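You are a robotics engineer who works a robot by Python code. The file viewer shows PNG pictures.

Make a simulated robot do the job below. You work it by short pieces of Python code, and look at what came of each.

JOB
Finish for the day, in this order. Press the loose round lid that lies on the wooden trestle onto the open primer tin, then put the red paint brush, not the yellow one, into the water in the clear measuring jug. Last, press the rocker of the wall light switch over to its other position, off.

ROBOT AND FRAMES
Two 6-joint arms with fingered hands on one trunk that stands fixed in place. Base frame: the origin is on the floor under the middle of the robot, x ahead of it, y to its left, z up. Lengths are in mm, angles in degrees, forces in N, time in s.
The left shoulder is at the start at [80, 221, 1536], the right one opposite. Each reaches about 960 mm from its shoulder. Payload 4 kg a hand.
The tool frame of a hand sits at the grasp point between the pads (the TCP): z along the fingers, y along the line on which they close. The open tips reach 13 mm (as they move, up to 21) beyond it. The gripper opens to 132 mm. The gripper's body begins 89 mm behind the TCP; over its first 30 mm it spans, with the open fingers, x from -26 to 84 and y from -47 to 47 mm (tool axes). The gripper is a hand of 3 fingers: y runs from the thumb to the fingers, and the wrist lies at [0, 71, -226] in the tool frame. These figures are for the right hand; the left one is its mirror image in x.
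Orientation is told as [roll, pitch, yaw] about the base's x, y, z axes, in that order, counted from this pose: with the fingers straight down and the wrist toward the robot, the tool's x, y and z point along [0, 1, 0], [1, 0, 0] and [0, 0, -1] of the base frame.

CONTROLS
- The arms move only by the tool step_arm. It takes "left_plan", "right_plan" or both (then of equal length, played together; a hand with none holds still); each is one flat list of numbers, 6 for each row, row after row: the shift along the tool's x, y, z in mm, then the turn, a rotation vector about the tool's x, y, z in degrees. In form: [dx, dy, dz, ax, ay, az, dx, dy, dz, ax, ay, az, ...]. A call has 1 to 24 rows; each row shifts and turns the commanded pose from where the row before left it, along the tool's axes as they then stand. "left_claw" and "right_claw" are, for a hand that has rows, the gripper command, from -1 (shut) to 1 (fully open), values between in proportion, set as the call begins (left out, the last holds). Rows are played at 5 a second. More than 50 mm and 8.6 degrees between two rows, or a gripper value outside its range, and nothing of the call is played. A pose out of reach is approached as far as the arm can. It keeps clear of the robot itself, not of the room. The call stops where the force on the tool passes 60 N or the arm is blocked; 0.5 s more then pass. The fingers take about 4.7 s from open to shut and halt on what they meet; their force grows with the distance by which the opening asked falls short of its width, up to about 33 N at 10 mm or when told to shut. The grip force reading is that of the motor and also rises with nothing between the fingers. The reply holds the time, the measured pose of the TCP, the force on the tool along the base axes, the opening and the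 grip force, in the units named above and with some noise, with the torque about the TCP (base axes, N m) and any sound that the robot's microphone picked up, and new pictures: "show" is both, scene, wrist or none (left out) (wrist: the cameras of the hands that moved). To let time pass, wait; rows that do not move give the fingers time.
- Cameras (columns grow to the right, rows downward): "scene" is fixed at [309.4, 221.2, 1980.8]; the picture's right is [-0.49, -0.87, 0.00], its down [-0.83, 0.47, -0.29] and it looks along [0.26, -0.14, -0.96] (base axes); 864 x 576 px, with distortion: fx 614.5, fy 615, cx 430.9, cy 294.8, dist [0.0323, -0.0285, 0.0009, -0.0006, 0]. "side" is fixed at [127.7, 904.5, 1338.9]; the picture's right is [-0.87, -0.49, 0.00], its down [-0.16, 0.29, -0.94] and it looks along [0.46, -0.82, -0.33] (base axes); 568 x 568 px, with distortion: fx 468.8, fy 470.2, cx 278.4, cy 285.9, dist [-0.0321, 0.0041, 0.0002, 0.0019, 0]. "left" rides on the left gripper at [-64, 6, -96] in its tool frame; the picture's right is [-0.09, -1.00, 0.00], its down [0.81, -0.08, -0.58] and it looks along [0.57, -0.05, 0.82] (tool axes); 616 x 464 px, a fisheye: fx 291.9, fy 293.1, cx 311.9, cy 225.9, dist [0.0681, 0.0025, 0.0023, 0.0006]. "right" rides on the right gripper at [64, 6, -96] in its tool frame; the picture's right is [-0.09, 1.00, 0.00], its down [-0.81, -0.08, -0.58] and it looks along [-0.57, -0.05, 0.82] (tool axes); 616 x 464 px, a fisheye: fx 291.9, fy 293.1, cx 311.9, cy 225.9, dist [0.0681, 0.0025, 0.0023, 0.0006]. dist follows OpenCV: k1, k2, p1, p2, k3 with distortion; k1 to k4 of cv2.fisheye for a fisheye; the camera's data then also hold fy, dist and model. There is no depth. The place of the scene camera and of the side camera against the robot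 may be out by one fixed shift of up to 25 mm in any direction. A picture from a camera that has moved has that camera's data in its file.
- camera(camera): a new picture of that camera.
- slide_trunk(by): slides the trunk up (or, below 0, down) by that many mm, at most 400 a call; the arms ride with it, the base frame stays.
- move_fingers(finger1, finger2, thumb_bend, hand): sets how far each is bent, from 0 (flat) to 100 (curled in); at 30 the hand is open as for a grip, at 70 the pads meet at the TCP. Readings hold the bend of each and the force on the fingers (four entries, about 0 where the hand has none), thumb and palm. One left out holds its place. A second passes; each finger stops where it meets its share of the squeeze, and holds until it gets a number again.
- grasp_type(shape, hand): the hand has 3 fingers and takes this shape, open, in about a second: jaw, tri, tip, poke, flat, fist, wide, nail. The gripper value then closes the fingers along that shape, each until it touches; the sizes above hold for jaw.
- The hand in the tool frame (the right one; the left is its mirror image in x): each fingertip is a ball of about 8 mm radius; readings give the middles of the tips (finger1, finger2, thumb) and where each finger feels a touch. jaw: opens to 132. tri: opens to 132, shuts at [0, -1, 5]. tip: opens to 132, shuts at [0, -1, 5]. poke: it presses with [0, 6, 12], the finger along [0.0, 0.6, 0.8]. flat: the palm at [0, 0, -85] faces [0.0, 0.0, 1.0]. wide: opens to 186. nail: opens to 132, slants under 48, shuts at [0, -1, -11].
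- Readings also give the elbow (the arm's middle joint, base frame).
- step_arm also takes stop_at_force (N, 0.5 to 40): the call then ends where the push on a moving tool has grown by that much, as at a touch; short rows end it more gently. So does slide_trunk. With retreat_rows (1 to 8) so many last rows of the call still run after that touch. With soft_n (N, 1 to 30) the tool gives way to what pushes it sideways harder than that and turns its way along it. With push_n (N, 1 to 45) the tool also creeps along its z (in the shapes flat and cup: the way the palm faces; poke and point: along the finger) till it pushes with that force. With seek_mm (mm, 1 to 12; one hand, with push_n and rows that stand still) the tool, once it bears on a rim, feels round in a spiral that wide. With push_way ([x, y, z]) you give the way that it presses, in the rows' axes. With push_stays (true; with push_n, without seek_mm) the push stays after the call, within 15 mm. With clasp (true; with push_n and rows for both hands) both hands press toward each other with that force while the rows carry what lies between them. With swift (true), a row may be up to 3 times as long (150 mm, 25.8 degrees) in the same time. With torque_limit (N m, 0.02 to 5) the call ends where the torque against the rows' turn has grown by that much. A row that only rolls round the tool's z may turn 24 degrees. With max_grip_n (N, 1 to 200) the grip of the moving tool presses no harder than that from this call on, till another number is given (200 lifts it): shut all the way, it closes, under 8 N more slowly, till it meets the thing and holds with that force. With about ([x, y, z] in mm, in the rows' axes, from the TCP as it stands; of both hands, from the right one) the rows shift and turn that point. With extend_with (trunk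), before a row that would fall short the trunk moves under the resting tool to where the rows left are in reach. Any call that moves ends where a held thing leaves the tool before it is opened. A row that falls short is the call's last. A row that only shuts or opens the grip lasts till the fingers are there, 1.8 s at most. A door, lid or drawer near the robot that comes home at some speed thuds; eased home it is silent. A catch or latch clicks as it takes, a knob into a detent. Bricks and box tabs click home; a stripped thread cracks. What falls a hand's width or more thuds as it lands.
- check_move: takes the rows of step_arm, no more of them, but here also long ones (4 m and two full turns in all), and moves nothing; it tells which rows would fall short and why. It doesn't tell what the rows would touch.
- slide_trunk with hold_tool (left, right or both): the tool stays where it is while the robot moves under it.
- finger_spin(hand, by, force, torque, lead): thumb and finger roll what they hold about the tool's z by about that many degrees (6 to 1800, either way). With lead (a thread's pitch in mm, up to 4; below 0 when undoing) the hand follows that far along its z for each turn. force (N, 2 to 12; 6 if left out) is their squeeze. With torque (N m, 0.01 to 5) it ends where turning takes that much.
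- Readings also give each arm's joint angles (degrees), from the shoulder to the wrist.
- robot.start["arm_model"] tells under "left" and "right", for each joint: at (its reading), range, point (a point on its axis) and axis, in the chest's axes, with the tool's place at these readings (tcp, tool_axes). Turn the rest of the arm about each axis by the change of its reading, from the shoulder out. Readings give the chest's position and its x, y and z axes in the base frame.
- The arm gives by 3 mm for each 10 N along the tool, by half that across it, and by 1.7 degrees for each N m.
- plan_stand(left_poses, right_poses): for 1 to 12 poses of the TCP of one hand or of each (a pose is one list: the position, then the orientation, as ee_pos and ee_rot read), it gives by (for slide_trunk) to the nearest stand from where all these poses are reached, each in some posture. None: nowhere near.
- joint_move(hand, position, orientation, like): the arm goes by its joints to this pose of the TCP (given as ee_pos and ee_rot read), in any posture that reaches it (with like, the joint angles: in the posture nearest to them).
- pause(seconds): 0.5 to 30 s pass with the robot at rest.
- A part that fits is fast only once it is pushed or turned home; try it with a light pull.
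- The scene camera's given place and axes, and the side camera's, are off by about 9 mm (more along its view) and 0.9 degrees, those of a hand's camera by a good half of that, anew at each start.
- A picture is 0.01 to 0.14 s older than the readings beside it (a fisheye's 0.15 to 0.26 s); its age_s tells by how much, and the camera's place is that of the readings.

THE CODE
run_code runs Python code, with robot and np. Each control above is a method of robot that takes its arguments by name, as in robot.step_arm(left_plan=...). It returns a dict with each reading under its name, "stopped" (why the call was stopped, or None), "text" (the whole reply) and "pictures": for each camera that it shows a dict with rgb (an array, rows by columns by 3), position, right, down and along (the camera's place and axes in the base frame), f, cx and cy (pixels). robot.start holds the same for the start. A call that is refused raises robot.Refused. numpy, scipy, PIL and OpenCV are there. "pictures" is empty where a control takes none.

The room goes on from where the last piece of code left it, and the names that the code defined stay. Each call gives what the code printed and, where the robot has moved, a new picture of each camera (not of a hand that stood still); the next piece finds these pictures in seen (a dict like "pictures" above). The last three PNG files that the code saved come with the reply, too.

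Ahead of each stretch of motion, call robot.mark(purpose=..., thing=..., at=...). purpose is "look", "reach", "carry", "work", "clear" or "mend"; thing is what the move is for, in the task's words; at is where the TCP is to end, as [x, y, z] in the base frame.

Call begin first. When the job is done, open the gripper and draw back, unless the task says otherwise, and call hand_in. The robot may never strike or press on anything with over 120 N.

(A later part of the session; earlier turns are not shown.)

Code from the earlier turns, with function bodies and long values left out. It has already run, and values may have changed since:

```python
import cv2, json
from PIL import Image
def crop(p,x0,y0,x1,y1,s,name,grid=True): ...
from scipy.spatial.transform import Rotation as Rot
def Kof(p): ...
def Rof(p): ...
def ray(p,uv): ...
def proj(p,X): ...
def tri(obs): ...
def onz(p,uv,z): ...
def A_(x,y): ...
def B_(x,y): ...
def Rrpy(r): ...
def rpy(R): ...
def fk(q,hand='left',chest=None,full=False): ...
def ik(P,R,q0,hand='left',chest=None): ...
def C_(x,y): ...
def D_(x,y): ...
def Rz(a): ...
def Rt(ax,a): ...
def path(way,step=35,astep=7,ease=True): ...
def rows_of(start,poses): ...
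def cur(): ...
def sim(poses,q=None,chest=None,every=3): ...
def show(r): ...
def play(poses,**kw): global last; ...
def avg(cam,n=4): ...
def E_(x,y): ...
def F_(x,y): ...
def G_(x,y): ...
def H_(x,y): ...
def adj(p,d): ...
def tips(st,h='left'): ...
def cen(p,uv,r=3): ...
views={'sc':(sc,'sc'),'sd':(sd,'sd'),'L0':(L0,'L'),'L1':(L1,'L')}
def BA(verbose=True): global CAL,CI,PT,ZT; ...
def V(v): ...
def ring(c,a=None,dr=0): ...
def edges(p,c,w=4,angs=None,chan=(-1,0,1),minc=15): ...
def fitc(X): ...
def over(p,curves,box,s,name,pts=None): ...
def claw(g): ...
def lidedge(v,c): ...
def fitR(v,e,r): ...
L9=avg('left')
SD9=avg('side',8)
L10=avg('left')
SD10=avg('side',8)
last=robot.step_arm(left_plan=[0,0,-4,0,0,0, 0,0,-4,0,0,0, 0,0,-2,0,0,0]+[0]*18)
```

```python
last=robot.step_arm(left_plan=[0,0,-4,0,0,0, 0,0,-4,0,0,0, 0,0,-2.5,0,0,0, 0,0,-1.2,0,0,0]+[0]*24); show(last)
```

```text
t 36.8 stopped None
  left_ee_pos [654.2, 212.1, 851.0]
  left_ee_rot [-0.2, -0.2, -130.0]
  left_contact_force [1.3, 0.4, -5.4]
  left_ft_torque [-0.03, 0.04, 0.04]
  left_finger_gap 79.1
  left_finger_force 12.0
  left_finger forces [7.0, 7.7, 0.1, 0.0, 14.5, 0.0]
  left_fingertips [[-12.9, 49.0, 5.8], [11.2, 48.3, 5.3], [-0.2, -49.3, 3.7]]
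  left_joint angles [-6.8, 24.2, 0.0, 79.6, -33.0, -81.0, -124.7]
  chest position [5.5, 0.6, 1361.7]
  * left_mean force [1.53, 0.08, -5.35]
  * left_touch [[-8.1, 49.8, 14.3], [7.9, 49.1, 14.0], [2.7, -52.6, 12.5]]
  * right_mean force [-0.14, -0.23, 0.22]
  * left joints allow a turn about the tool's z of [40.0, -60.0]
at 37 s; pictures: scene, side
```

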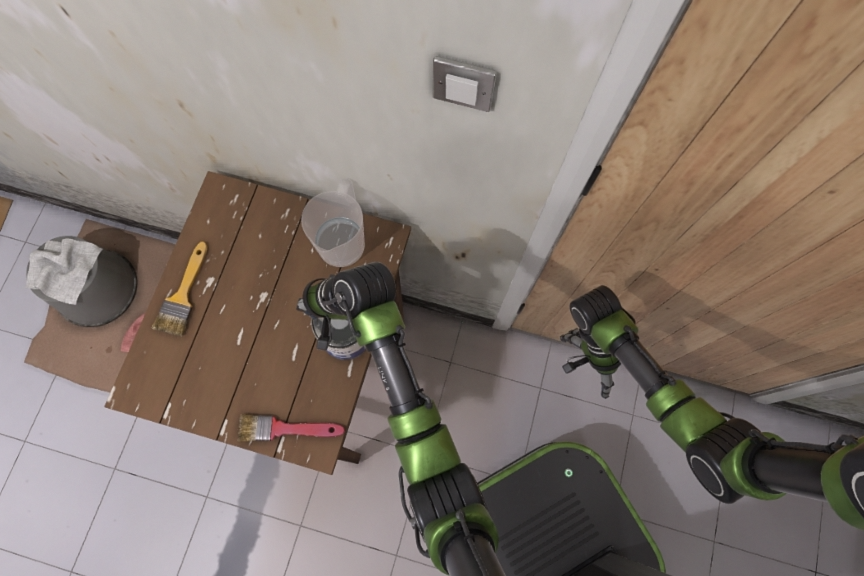

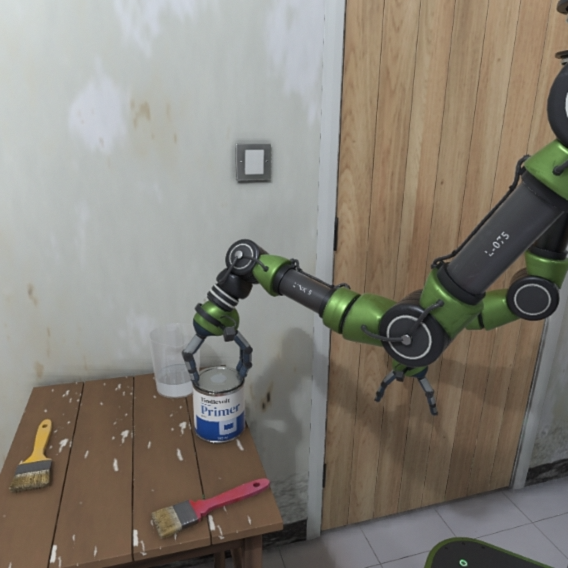

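```python
print('hole',PT['hole'],'table',ZT)
for n,o in {'f1':[('sc',A_(210,987)),('sd',B_(445,953)),('L1',F_(715,268))],'f2':[('sc',A_(204,1078)),('sd',B_(492,1043)),('L1',F_(700,38))],
 'n1':[('sc',A_(234,1005)),('sd',B_(505,950)),('L1',F_(640,234))],'n2':[('sc',A_(231,1062)),('sd',B_(525,1016)),('L1',F_(625,86))]}.items(): print(n,tri([(V(v),u) for v,u in o]))
def ortho(p,c,ang,z,W=260,H=90,s=4):
    u=np.array([np.cos(np.radians(ang)),np.sin(np.radians(ang))]);w=np.array([u[1],-u[0]])
    a,b=np.meshgrid(np.arange(W*s)/s-40,np.arange(H*s)/s-H/2)
    X=np.c_[c[0]+a.ravel()*u[0]+b.ravel()*w[0],c[1]+a.ravel()*u[1]+b.ravel()*w[1],np.full(a.size,z)]
    uv=proj(p,X).astype(np.float32).reshape(*a.shape,2)
    im=cv2.remap(p['rgb'],uv[...,0],uv[...,1],cv2.INTER_CUBIC)
    for x in range(-40,W-40,10): cv2.circle(im,((x+40)*s,H*s//2),2,(0,255,255),-1); cv2.putText(im,str(x),((x+40)*s-8,12),0,.35,(255,255,0),1)
    return im
Image.fromarray(np.vstack([ortho(V(v),PT['hole'],59,731) for v in ('L1','sc','sd')])).save('a.png')
# jug
jsc=[A_(*x) for x in [(327,200),(340,150),(380,105),(440,84),(500,92),(550,130),(572,185),(560,240),(530,272),(335,240)]]
jsd=[B_(*x) for x in [(250,130),(275,95),(330,70),(400,63),(460,75),(501,110),(485,145),(270,155)]]
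jl=np.array([(298,935),(330,970),(400,1000),(480,1015),(580,1018),(650,1000),(668,975),(620,935),(340,908)])/4+[129.5,189.5]
for z in (855,860,865,870): print(z,[fitc(onz(V(v),e,z))[0] for v,e in [('sc',jsc),('sd',jsd),('L1',jl)]])
crop(L10,275,265,455,455,5,'b.png')
```

```text
hole [493.52 326.4  729.73] table 719.8957081464171
f1 (array([572.66, 416.89, 731.28]), [0.9, 0.3, 0.9])
f2 (array([534.46, 438.98, 730.78]), [0.4, 0.5, 0.5])
n1 (array([557.27, 408.5 , 733.37]), [2.6, 3.1, 1.2])
n2 (array([534.06, 423.25, 729.26]), [1.5, 0.6, 1.4])
855 [array([842.74, 132.87,  60.12]), array([850.61, 116.98,  59.53]), array([864.6 , 109.13,  68.01])]
860 [array([840.39, 133.21,  59.85]), array([843.23, 124.95,  58.91]), array([851.9 , 122.01,  65.21])]
865 [array([838.04, 133.54,  59.59]), array([835.86, 132.91,  58.3 ]), array([839.2 , 134.9 ,  62.41])]
870 [array([835.7 , 133.88,  59.32]), array([828.48, 140.88,  57.69]), array([826.5 , 147.78,  59.61])]
at 37 s; pictures: a.png, b.png
```

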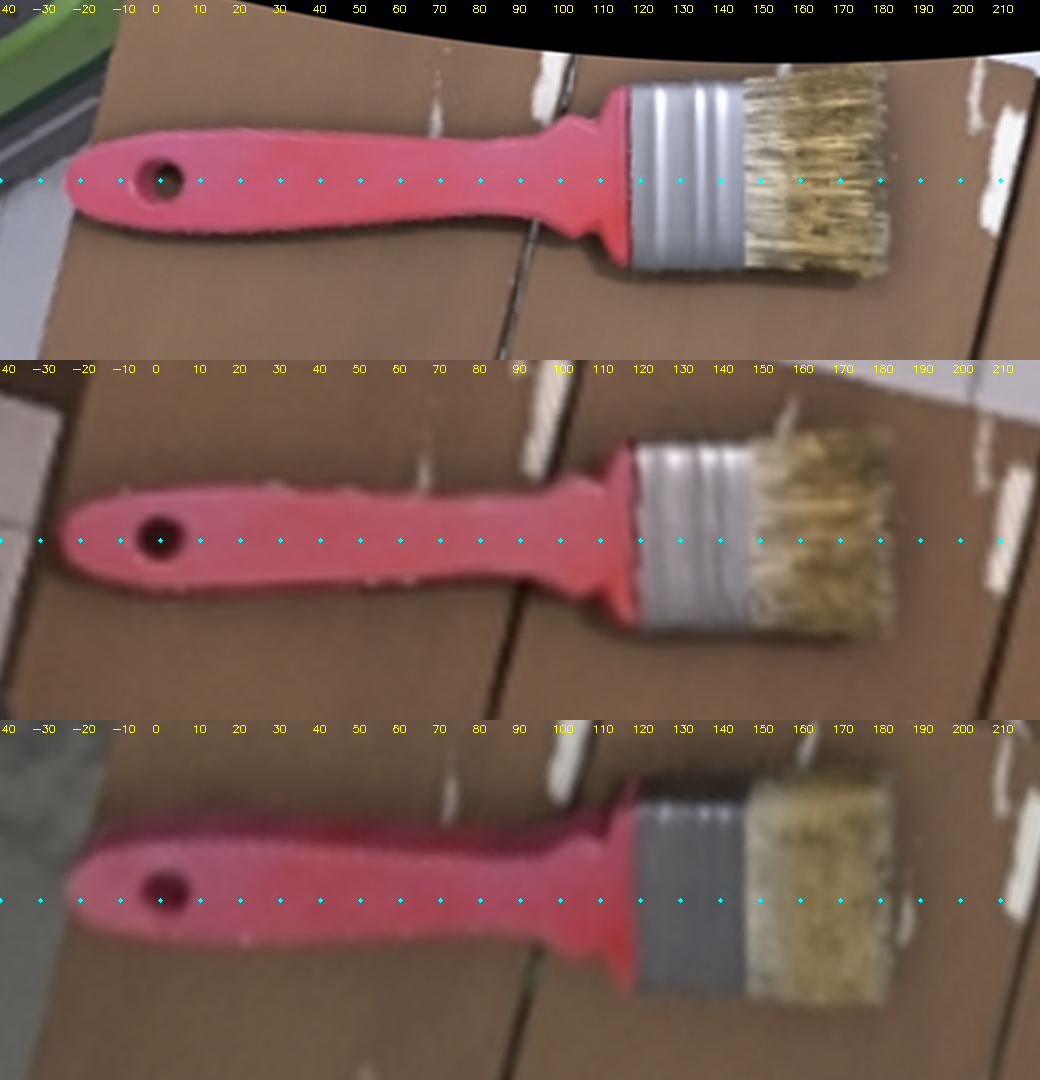

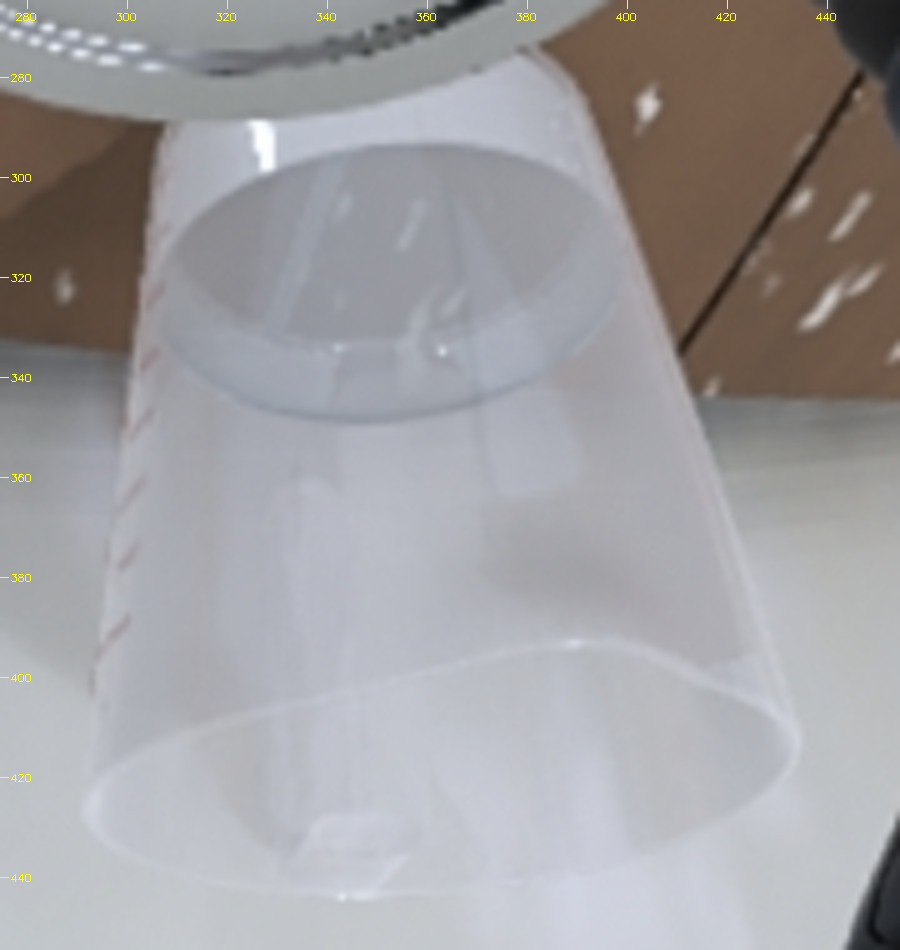

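```python
ub=np.array([np.cos(np.radians(59.3)),np.sin(np.radians(59.3)),0]); G=PT['hole']+10*ub
Rb=Rrpy([0,0,-30.7])
ch=1361+100
P,R=cur(); Pu=P+[0,0,100]
way1=[(Pu,R),([560,290,870],Rrpy([0,0,-88])),([G[0],G[1],768],Rb)]
q=sim(path(way1),None,ch)
qb,_=ik(np.r_[G[:2],790],Rb,q,chest=ch); print(qb,_)
for az in (-15,0,15):
    Rj=Rrpy([0,0,90+az])@Rt('y',-72)
    Pj=np.array([837,135,1075])+26*np.array([np.cos(np.radians(az)),np.sin(np.radians(az)),0])
    qj,e=ik(Pj,Rj,[5,45,0,60,56,-85,50],chest=ch); print(az,Rj[:,2],Rj[:,0],qj,e)
    print('   low',ik(Pj-[0,0,187],Rj,qj,chest=1340))
    if az==0:
        for s in np.linspace(0,1,11):
            p,r=fk(qb+(qj-qb)*s,chest=ch); print('     ',p.round(0),'tip',(p+172*r[:,0]).round(0),'z',r[:,2])
```

```text
0 [647. 218. 946.] [  -6.   24.    0.   79.  -34.  -81. -122.] 
3 [603. 255. 912.] [  -4.   19.    0.   81.  -38.  -87. -109.] 
6 [567. 285. 878.] [ -1.  16.   0.  79. -40. -93. -94.] 
9 [541. 305. 845.] [  2.  16.   0.  74. -39. -99. -79.] 
12 [518. 322. 813.] [   5.   17.    0.   67.  -35. -103.  -64.] 
15 [503. 333. 781.] [   8.   19.    0.   59.  -29. -105.  -47.] 
17 [499. 335. 768.] [   9.   20.    0.   54.  -25. -105.  -40.] 
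[   9.12   18.85    0.     60.06  -25.92 -109.71  -41.88] 1.2642016827425866e-13
-15 [ 0.92 -0.25 -0.31] [-0.3   0.08 -0.95] [  2.9   36.08   0.    54.28  73.99 -60.38  20.2 ] 2.637238493422259e-13
   low (array([  2.9 ,  40.36,   0.  ,  35.33,  82.72, -57.39,   3.4 ]), np.float64(7.054454323224674e-12))
0 [ 0.95 -0.   -0.31] [-0.31  0.   -0.95] [ -1.65  30.81   0.    63.2   65.1  -43.25  33.16] 7.38293462392002e-13
   low (array([ -1.65,  32.99,   0.  ,  48.42,  78.85, -39.31,  14.95]), np.float64(4.563402911111259e-13))
      [499. 335. 790.] tip [586. 483. 790.] z [-0. -0. -1.]
      [553. 306. 792.] tip [628. 461. 796.] z [ 0.2  -0.07 -0.98]
      [605. 276. 805.] tip [664. 437. 806.] z [ 0.38 -0.13 -0.92]
      [656. 246. 827.] tip [695. 413. 817.] z [ 0.54 -0.18 -0.82]
      [702. 218. 857.] tip [720. 387. 827.] z [ 0.68 -0.2  -0.71]
      [742. 195. 892.] tip [741. 357. 837.] z [ 0.78 -0.19 -0.59]
      [777. 175. 931.] tip [758. 324. 846.] z [ 0.86 -0.17 -0.48]
      [806. 161. 970.] tip [773. 285. 855.] z [ 0.91 -0.13 -0.4 ]
      [ 830.  150. 1008.] tip [787. 240. 868.] z [ 0.94 -0.08 -0.34]
      [ 848.  142. 1044.] tip [799. 189. 886.] z [ 0.95 -0.03 -0.31]
      [ 863.  135. 1075.] tip [810. 135. 911.] z [ 0.95  0.   -0.31]
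15 [ 0.92  0.25 -0.31] [-0.3  -0.08 -0.95] [ -6.92  29.28   0.    65.72  45.77 -26.91  54.52] 2.6927462205258566e-13
   low (array([ -6.93,  31.07,   0.  ,  51.67,  69.83, -20.2 ,  28.39]), np.float64(8.545529318774631e-12))
at 37 s; pictures: none, as the robot has not moved
```

```python
robot.mark(purpose='clear',thing='lid on the primer tin',at=[654,212,953])
last=robot.grasp_type(shape='jaw',hand='left'); show(last)
assert last['left_finger_gap']>110
last=robot.slide_trunk(by=100); show(last)
L11=avg('left'); SD11=avg('side',8); views['L11']=(L11,'L')
robot.mark(purpose='reach',thing='red paint brush',at=[float(G[0]),float(G[1]),733])
pp=path([cur(),([560,290,870],Rrpy([0,0,-88])),([G[0],G[1],762],Rb)])
play(pp,left_claw=claw(44))
over(V('L11'),[ring(CI['tin'])],(220,0,400,170),5,'a.png')
crop(SD11,175,335,265,450,9,'b.png',False)
```

```text
t 37.7 stopped None
  left_ee_pos [653.9, 212.7, 854.4]
  left_ee_rot [-0.2, 0.0, -130.1]
  left_contact_force [-0.5, 0.3, -0.6]
  left_ft_torque [-0.01, 0.02, 0.05]
  left_finger_gap 129.8
  left_finger_force 0.0
  left_finger forces [0.0, 0.0, 0.0, 0.0, 0.0, 0.1]
  left_fingertips [[-11.9, 72.5, 5.0], [12.2, 69.8, 6.0], [0.5, -73.9, 4.2]]
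  left_joint angles [-6.8, 24.3, 0.0, 79.8, -33.1, -81.0, -124.7]
  chest position [3.6, -0.5, 1360.9]
t 39.5 stopped None
  left_ee_pos [653.6, 211.7, 953.4]
  left_ee_rot [-0.2, 0.0, -130.2]
  left_contact_force [-0.5, 0.1, 0.0]
  left_ft_torque [0.01, 0.03, -0.01]
  left_finger_gap 131.1
  left_finger_force 0.1
  left_finger forces [0.1, 0.0, 0.0, 0.0, 0.0, 0.0]
  left_fingertips [[-12.3, 74.3, 5.2], [11.8, 73.7, 5.2], [0.5, -74.8, 3.6]]
  left_joint angles [-6.8, 24.2, 0.0, 79.7, -33.1, -81.0, -124.7]
  chest position [2.3, -0.6, 1461.2]
left [0. 0. 0.] [ 601.2  249.1 1050.5] ['stopped', 'text', 'taken', 'pictures'] None
side [0. 0. 0.] [ 127.7  904.5 1338.9] ['stopped', 'text', 'taken', 'pictures'] None
t 43.5 stopped None
  left_ee_pos [500.4, 335.5, 763.3]
  left_ee_rot [0.0, -0.1, -30.6]
  left_contact_force [-0.2, 0.0, 0.4]
  left_ft_torque [0.01, -0.01, 0.0]
  left_finger_gap 43.7
  left_finger_force 0.0
  left_finger forces [0.0, 0.0, 0.1, 0.1, 0.0, 0.0]
  left_fingertips [[-12.0, 28.6, 4.8], [11.7, 29.7, 4.5], [-0.6, -30.8, 4.1]]
  left_joint angles [9.2, 20.5, 0.0, 53.2, -25.2, -104.7, -39.3]
  chest position [3.1, 1.2, 1461.9]
  * left joints allow a turn about the tool's z of [130.0, -220.0]
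at 43 s; pictures: scene, right, left, side, a.png, b.png
```

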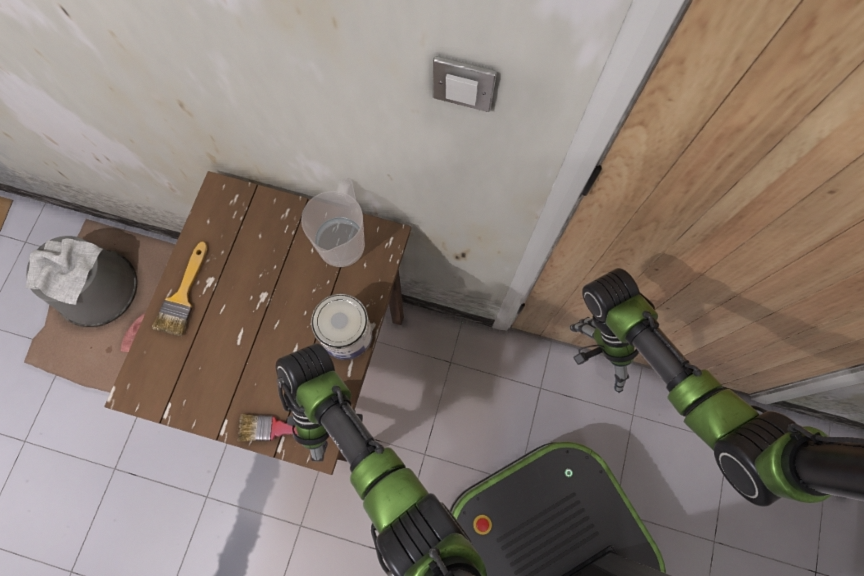

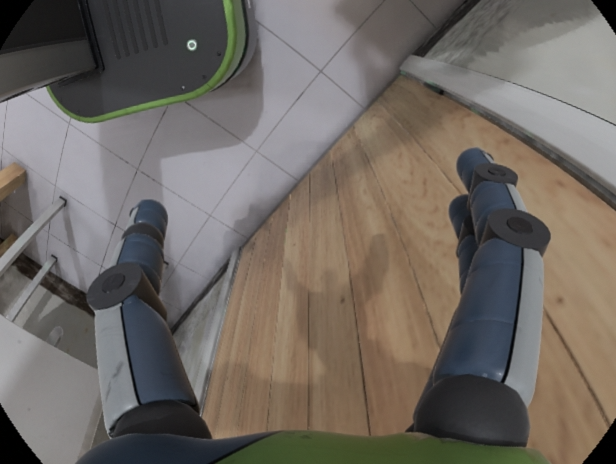

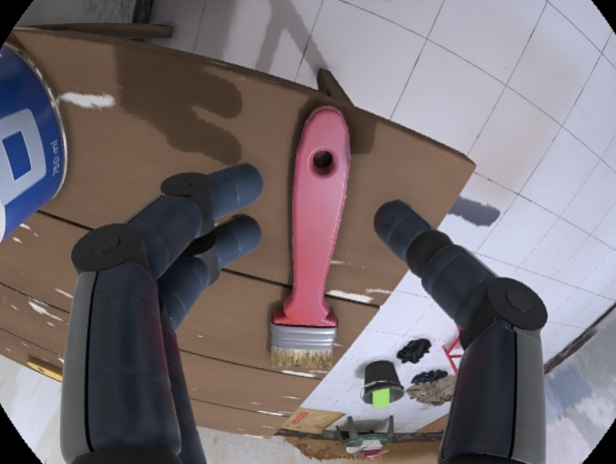

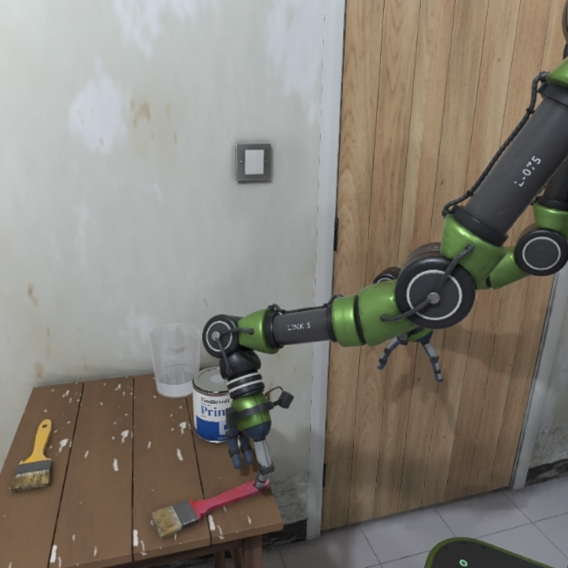

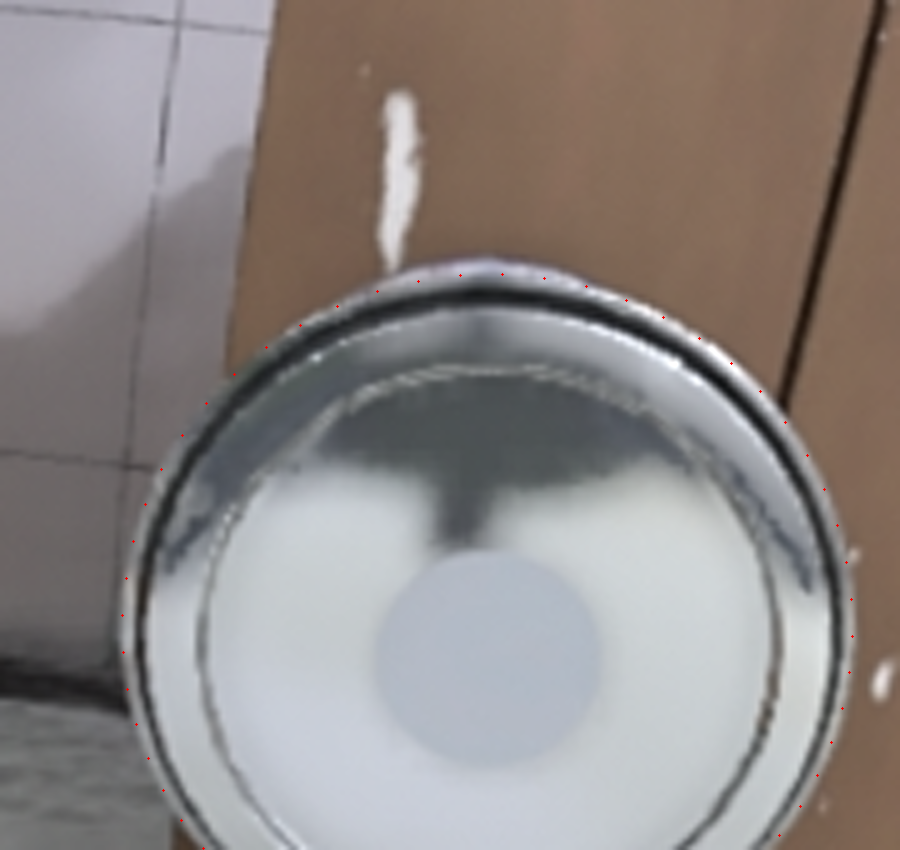

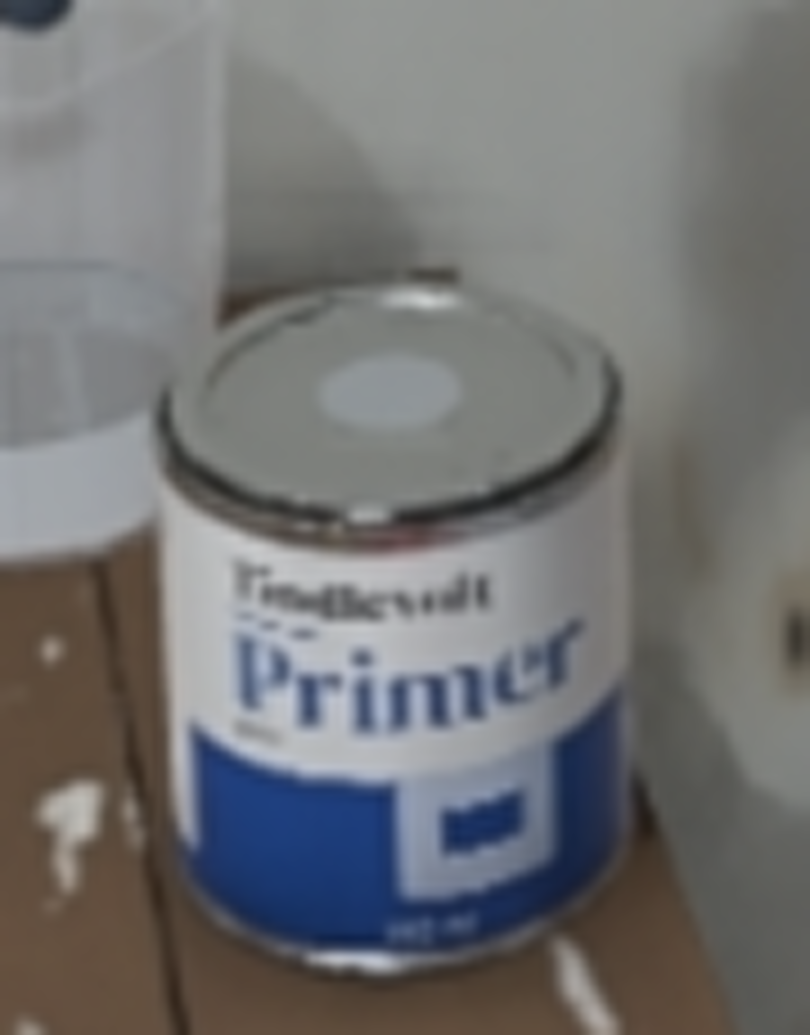

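```python
L12=avg('left'); views['L12']=(L12,'L'); P,R=cur()
h=tri([(V('L12'),(322.5,162.5)),(V('sd'),B_(782,874)),(V('L1'),F_(136,241)),(V('sc'),A_(446,1040))]); print(h)
hh=R.T@(onz(V('L12'),(322.5,162.5),730)-P); ff=R.T@(onz(V('L12'),(304.5,326),731)-P); print(hh,ff)
crop(L12,150,90,470,390,3,'a.png')
dy=float(np.clip(hh[1]+0.6,-3,3))
last=robot.step_arm(left_plan=[0,dy*.6,12,0,0,0, 0,dy*.4,10,0,0,0]+[0,0,2,0,0,0]*8,stop_at_force=2.5); show(last)
```

```text
left [0. 0. 0.] [472.7 275.8 859.5] ['stopped', 'text', 'taken', 'pictures'] None
(array([493.92, 326.14, 729.27]), [1.1, 0.7, 1.1, 0.8])
[-11.64   0.31  33.3 ] [109.81  -1.39  32.3 ]
t 46.0 stopped stopped in row 8 (left hand): the force on the tool changed by as much as was asked; the commanded pose now lies on the row's line, as far along as the tool got
  left_ee_pos [500.8, 334.3, 732.7]
  left_ee_rot [0.0, -0.1, -30.6]
  left_contact_force [-0.4, 0.2, 0.7]
  left_ft_torque [0.01, 0.05, 0.02]
  left_finger_gap 43.8
  left_finger_force 0.0
  left_finger forces [0.0, 0.1, 0.0, 0.0, 0.5, 0.0]
  left_fingertips [[-12.0, 28.6, 4.8], [11.7, 29.7, 4.5], [-0.6, -30.8, 4.1]]
  left_joint angles [9.2, 24.1, 0.0, 41.7, -24.5, -97.7, -36.0]
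  chest position [3.2, 1.2, 1461.9]
  * left_touch [None, None, [5.3, -33.9, 15.3]]
  * left joints allow a turn about the tool's z of [130.0, -220.0]
  * stopped in row 8 (left hand) the force on the tool changed by as much as was asked; the commanded pose now lies on the row's line, as far along as the tool got
at 46 s; pictures: scene, left, side, a.png
```

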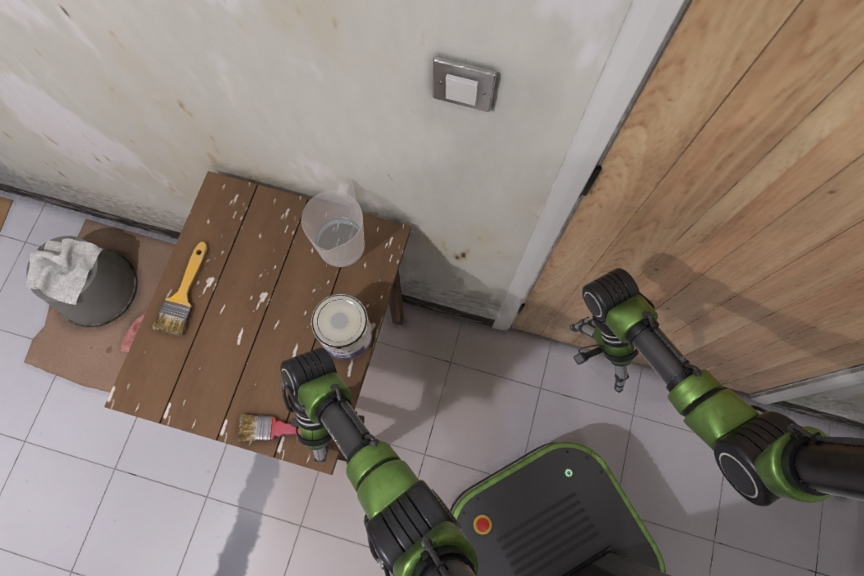

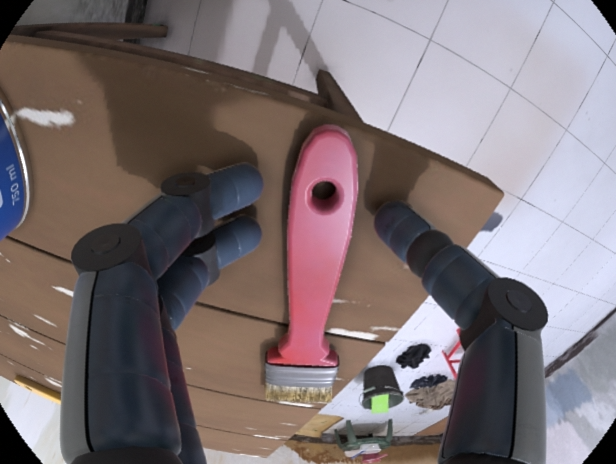

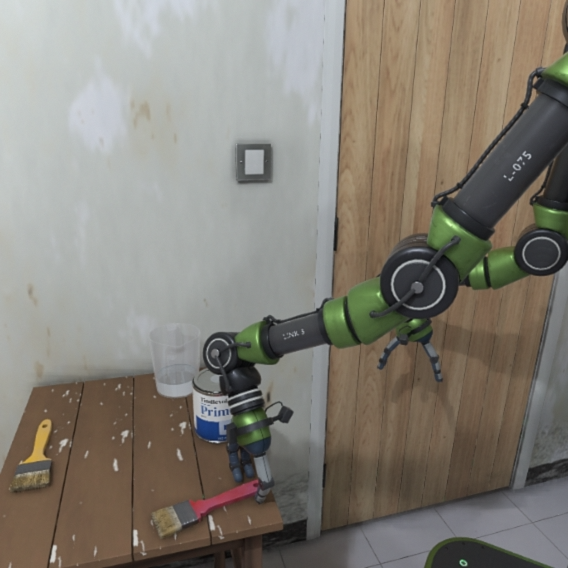

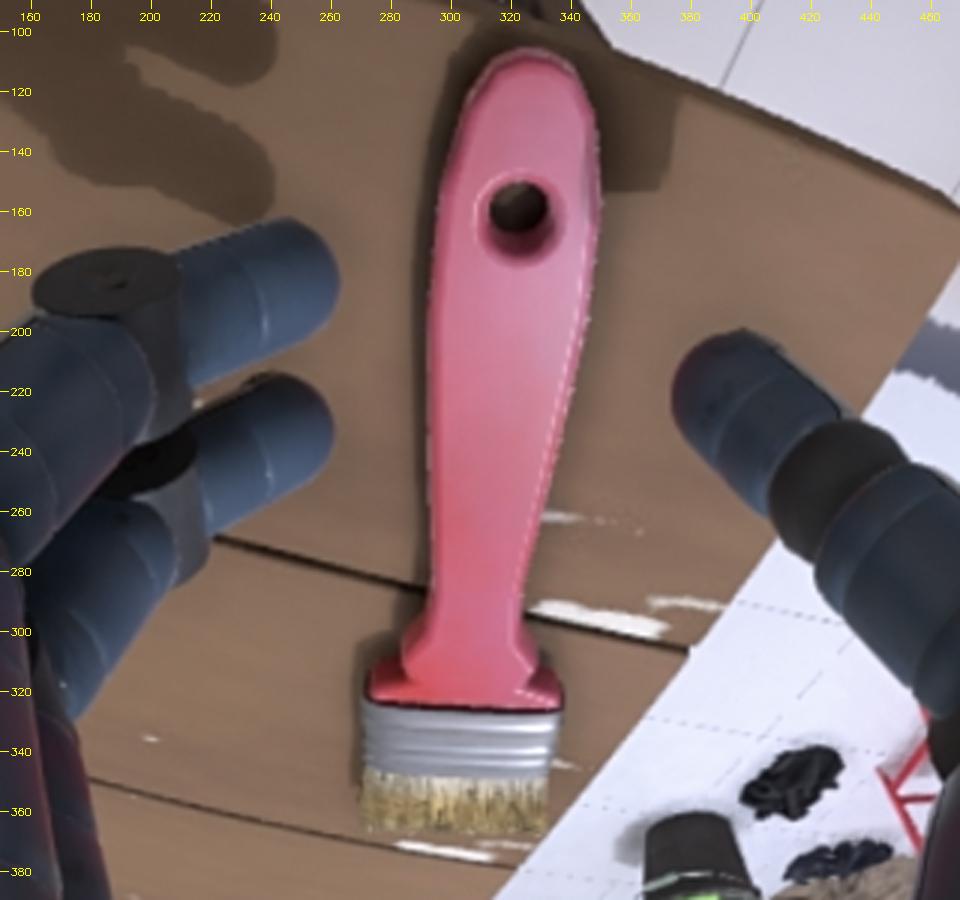

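```python
last=robot.step_arm(left_plan=[0]*6,left_claw=-1,max_grip_n=16); show(last)
L13=avg('left'); crop(L13,180,100,460,410,3,'a.png')
```

```text
t 47.6 stopped None
  left_ee_pos [500.8, 334.1, 732.5]
  left_ee_rot [0.0, -0.1, -30.6]
  left_contact_force [-0.9, -0.4, 0.0]
  left_ft_torque [-0.02, -0.03, -0.01]
  left_finger_gap 22.7
  left_finger_force 15.8
  left_finger forces [7.2, 7.3, 0.0, 0.1, 14.7, 0.1]
  left_fingertips [[-11.4, 18.1, 5.4], [10.8, 19.1, 4.8], [-0.5, -19.3, 3.0]]
  left_joint angles [9.2, 24.1, 0.0, 41.7, -24.5, -97.6, -36.0]
  chest position [3.1, 1.1, 1461.9]
  * left_mean force [0.04, 0.01, 0.17]
  * left_touch [[-12.6, 12.7, 4.9], [11.0, 13.0, 5.2], [-0.2, -13.0, 2.6]]
  * right_mean force [-0.17, -0.1, -0.03]
  * left joints allow a turn about the tool's z of [130.0, -220.0]
left [0. 0. 0.] [473.9 276.3 828.7] ['stopped', 'text', 'taken', 'pictures'] None
at 48 s; pictures: scene, left, side, a.png
```

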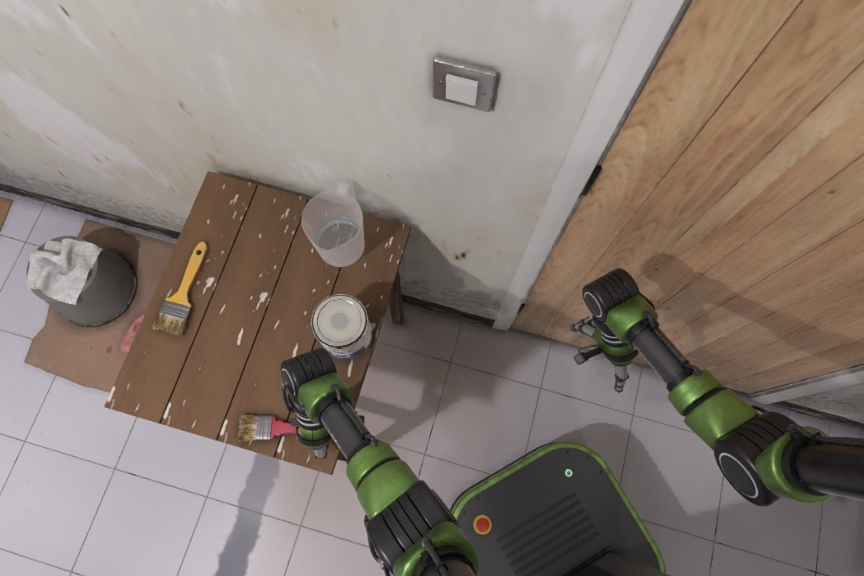

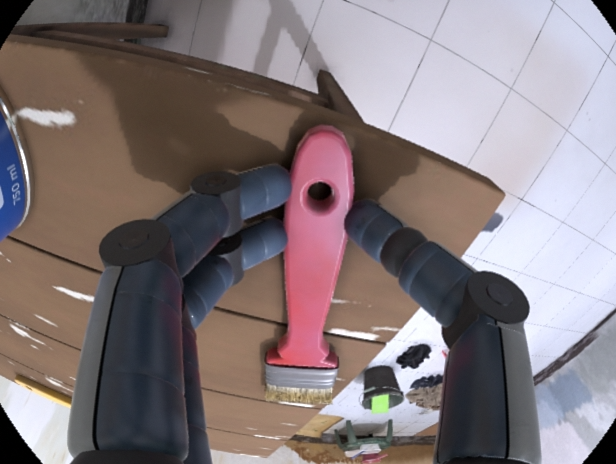

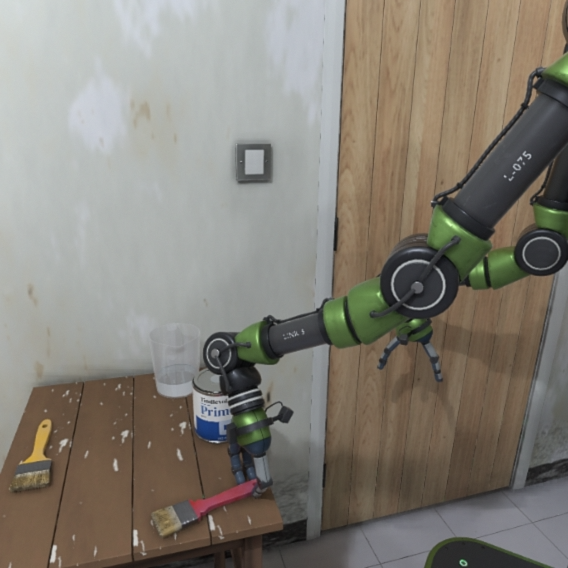

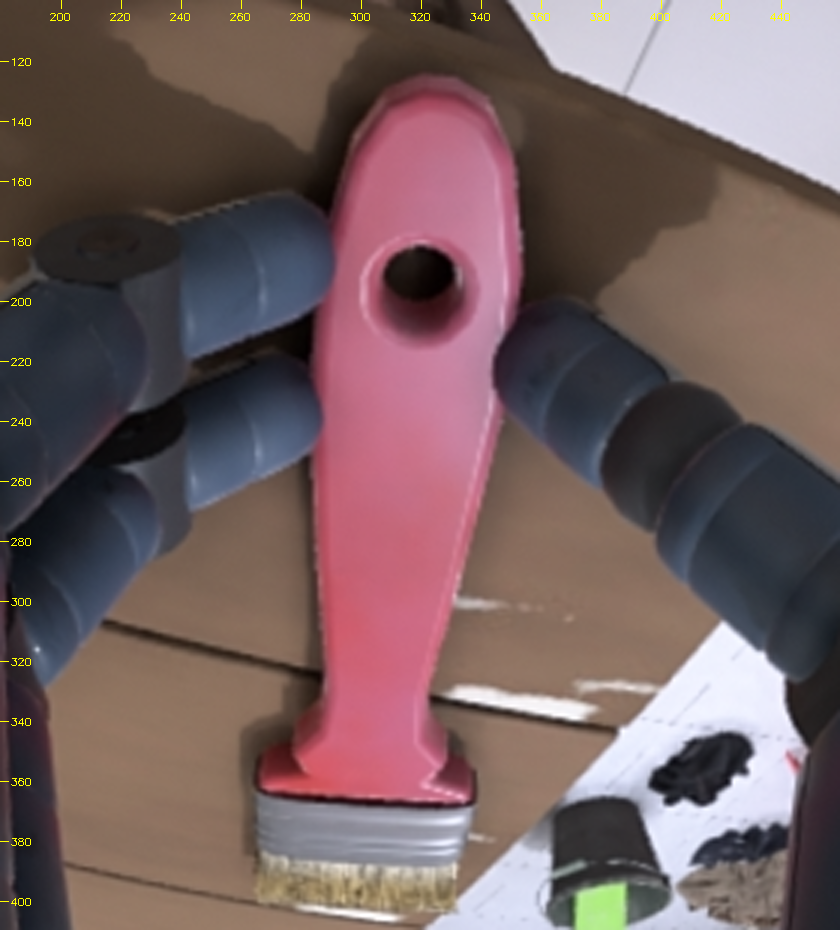

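```python
robot.mark(purpose='carry',thing='red paint brush',at=[503,334,780])
last=robot.step_arm(left_plan=[0,0,-3,0,0,0, 0,0,-7,0,0,0, 0,0,-12,0,0,0, 0,0,-15,0,0,0, 0,0,-10,0,0,0],left_claw=-1,max_grip_n=22); show(last)
L14=avg('left'); views['L14']=(L14,'L'); crop(L14,180,100,460,410,3,'a.png')
```

```text
t 49.2 stopped None
  left_ee_pos [501.0, 334.1, 779.8]
  left_ee_rot [-0.1, -0.1, -30.6]
  left_contact_force [-1.2, 0.3, -0.2]
  left_ft_torque [-0.06, 0.03, -0.02]
  left_finger_gap 22.6
  left_finger_force 22.4
  left_finger forces [9.9, 9.3, 0.1, 0.0, 19.3, 0.0]
  left_fingertips [[-11.4, 18.1, 5.4], [10.8, 19.1, 4.8], [-0.4, -18.6, 3.1]]
  left_joint angles [9.2, 19.3, 0.0, 57.9, -25.6, -108.0, -41.1]
  chest position [3.2, 1.2, 1461.9]
  * left_touch [[-11.8, 13.1, 5.8], [11.2, 13.6, 4.9], [-0.3, -13.1, 3.7]]
  * left joints allow a turn about the tool's z of [130.0, -220.0]
left [0. 0. 0.] [474.  277.5 876.5] ['stopped', 'text', 'taken', 'pictures'] None
at 49 s; pictures: scene, left, side, a.png
```

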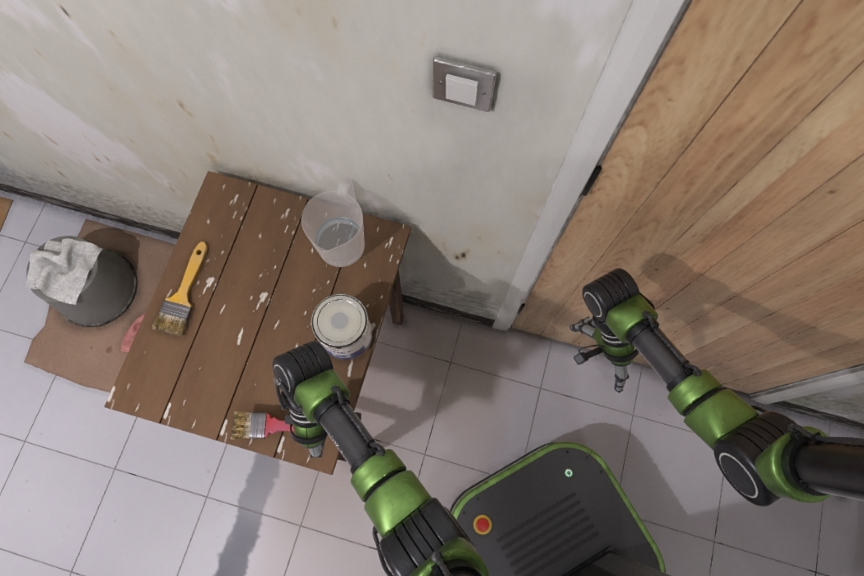

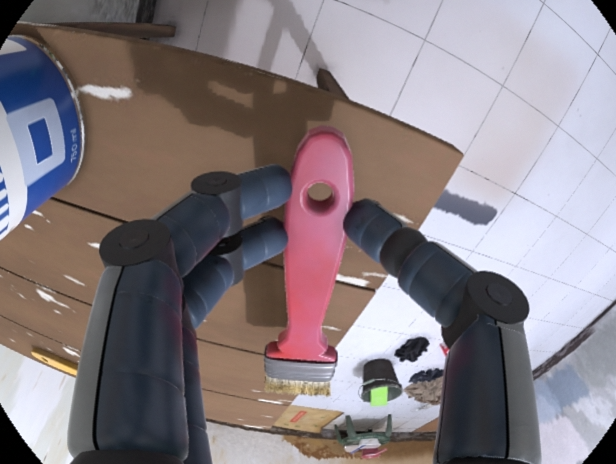

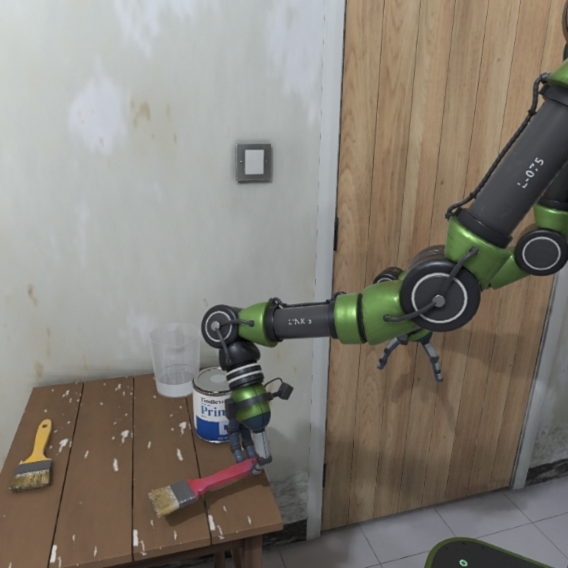

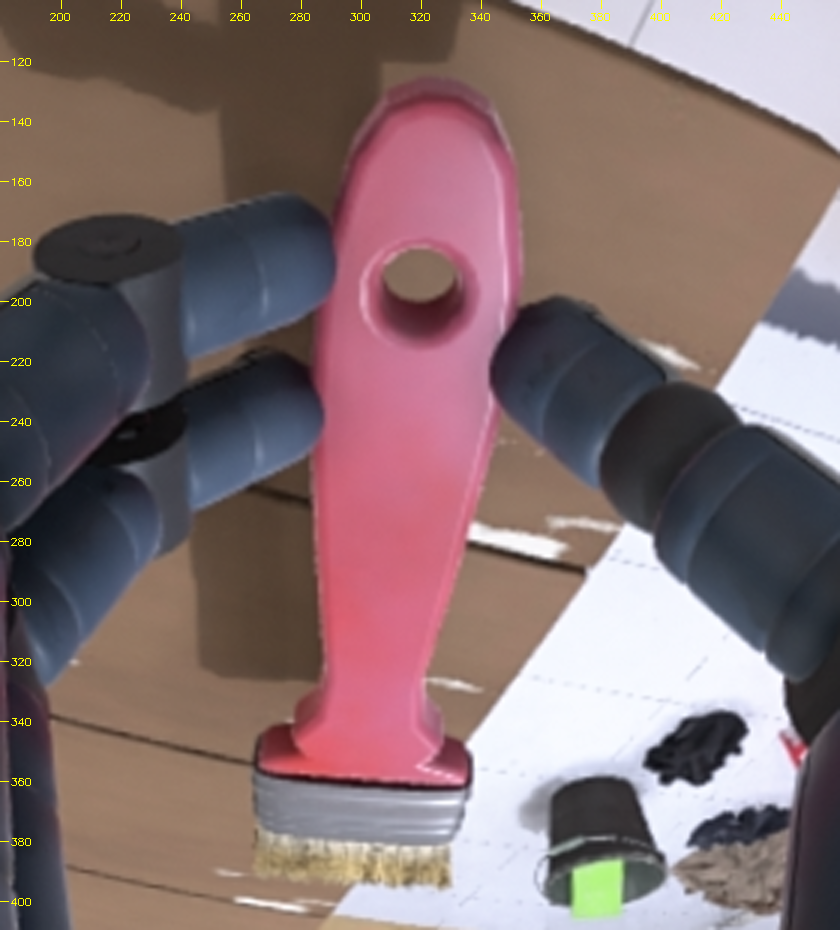

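```python
J=np.array([837,135,865.5])
Rj=Rrpy([0,0,90])@Rt('y',-68); Pj=np.array([861,135,1078.])
qb=np.array(last['left_joint angles']); qj,e=ik(Pj,Rj,[0,31,0,63,65,-43,33],chest=1461); print(qj,e)
def Rs(s):
    r=fk(qb+(qj-qb)*s,chest=1461)[1]; return Rot.from_matrix(r).as_matrix()
way=[cur(),([575,325,850],Rs(.2)),([675,285,950],Rs(.45)),([780,210,1045],Rs(.72)),(Pj,Rj)]
pp=path(way,astep=7.3); print(len(pp)); sim(pp)
rows=np.array(rows_of(cur(),pp)).reshape(-1,6); print(np.linalg.norm(rows[:,:3],axis=1).max(),np.linalg.norm(rows[:,3:],axis=1).max())
def dcyl(X,c,r,top): 
    a=np.linalg.norm(X[:,:2]-c,axis=1)-r; b=X[:,2]-top; return np.hypot(np.maximum(a,0),np.maximum(b,0)).min()
body=np.array([[x,y,z] for x in (-28,28) for y in (-50,50) for z in (10,-50,-130)]+[[x,y,5+x*k] for x in (60,120,172) for y in (-26,26) for k in (0,.3)],float)
for p,r in pp[::2]:
    X=body@r.T+p; print(p.round(0),'tin %.0f jug %.0f table %.0f'%(dcyl(X,[654,213],55,840),dcyl(X,J[:2],68,866),X[:,2].min()-719))
print(robot.check_move(left_plan=list(rows.ravel()))['text'])
```

```text
[ -1.64  31.41   0.    65.19  59.35 -46.32  41.42] 3.0212417103114957e-13
24
0 [509. 334. 787.] [  10.   19.    0.   59.  -24. -108.  -40.] 
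3 [560. 328. 836.] [  12.   16.    0.   73.  -13. -107.  -34.] 
6 [615. 313. 891.] [  13.   17.    0.   80.   -0. -105.  -23.] 
9 [671. 287. 946.] [ 12.  17.   0.  85.  12. -99.  -9.] 
12 [724. 254. 999.] [ 10.  21.   0.  84.  25. -92.   7.] 
15 [ 774.  215. 1041.] [  6.  23.   0.  82.  34. -80.  21.] 
18 [ 814.  181. 1063.] [  3.  27.   0.  76.  43. -68.  32.] 
21 [ 848.  149. 1076.] [ -0.  30.   0.  69.  54. -53.  40.] 
23 [ 861.  135. 1078.] [ -2.  31.   0.  65.  59. -46.  41.] 
28.089568871424834 6.33728413179048
[509. 334. 787.] tin 80 jug 265 table 12
[542. 331. 818.] tin 50 jug 231 table 43
[578. 324. 853.] tin 33 jug 197 table 76
[615. 313. 891.] tin 58 jug 168 table 101
[653. 296. 928.] tin 52 jug 157 table 125
[689. 277. 963.] tin 77 jug 146 table 143
[724. 254. 999.] tin 106 jug 130 table 156
[ 758.  228. 1030.] tin 114 jug 126 table 167
[ 788.  204. 1049.] tin 91 jug 94 table 169
[ 814.  181. 1063.] tin 84 jug 44 table 169
[ 838.  159. 1073.] tin 101 jug 26 table 173
[ 857.  140. 1078.] tin 122 jug 30 table 177
every row is in reach
left fingertips at the last pose, as now bent (base frame): [[868.0, 154.0, 1088.0], [859.0, 155.0, 1066.0], [862.0, 118.0, 1078.0]]
at 49 s; pictures: scene, side
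```

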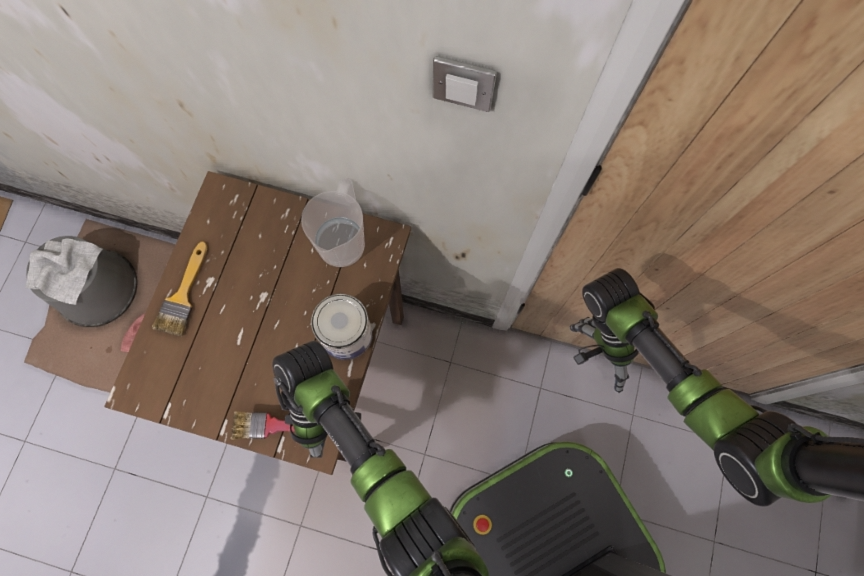

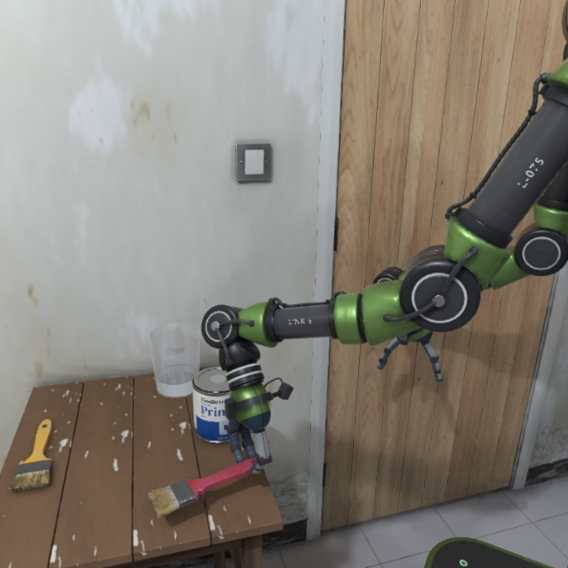

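```python
robot.mark(purpose='carry',thing='red paint brush into the measuring jug',at=[861,135,1078])
play(pp)
L15=avg('left'); SD15=avg('side',6); SC15=avg('scene',6); st15=last; views['L15']=(L15,'L')
over(V('L15'),[ring([*J,59]),ring([*J[:2],720,52])],(210,280,410,464),5,'a.png')
over(adj(SD15,CAL['sd']),[ring([*J,59]),ring([*J[:2],720,52])],(125,200,245,410),5,'b.png')
over(adj(SC15,CAL['sc']),[ring([*J,59]),ring([*J[:2],720,52])],(275,140,395,280),7,'c.png')
```

```text
t 54.5 stopped None
  left_ee_pos [859.6, 132.4, 1076.8]
  left_ee_rot [-67.9, -0.3, 90.2]
  left_contact_force [-0.6, 0.0, -1.1]
  left_ft_torque [0.0, -0.01, 0.01]
  left_finger_gap 23.0
  left_finger_force 21.8
  left_finger forces [10.7, 10.5, 0.0, 0.1, 21.2, 0.0]
  left_fingertips [[-11.4, 18.1, 5.4], [12.0, 18.3, 4.8], [0.6, -19.3, 3.3]]
  left_joint angles [-1.8, 30.6, 0.0, 66.9, 58.2, -46.5, 42.6]
  chest position [3.0, -1.1, 1461.1]
  * left_touch [[-11.8, 12.5, 5.0], [11.0, 12.5, 5.4], [0.1, -12.6, 3.6]]
  * left joints allow a turn about the tool's z of [270.0, -60.0]
left [0. 0. 0.] [ 794.5  138.3 1172.5] ['stopped', 'text', 'taken', 'pictures'] None
side [0. 0. 0.] [ 127.7  904.5 1338.9] ['stopped', 'text', 'taken', 'pictures'] None
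scene [0. 0. 0.] [ 309.4  221.2 1980.8] ['stopped', 'text', 'taken', 'pictures'] None
at 54 s; pictures: scene, left, side, a.png, b.png, c.png
```

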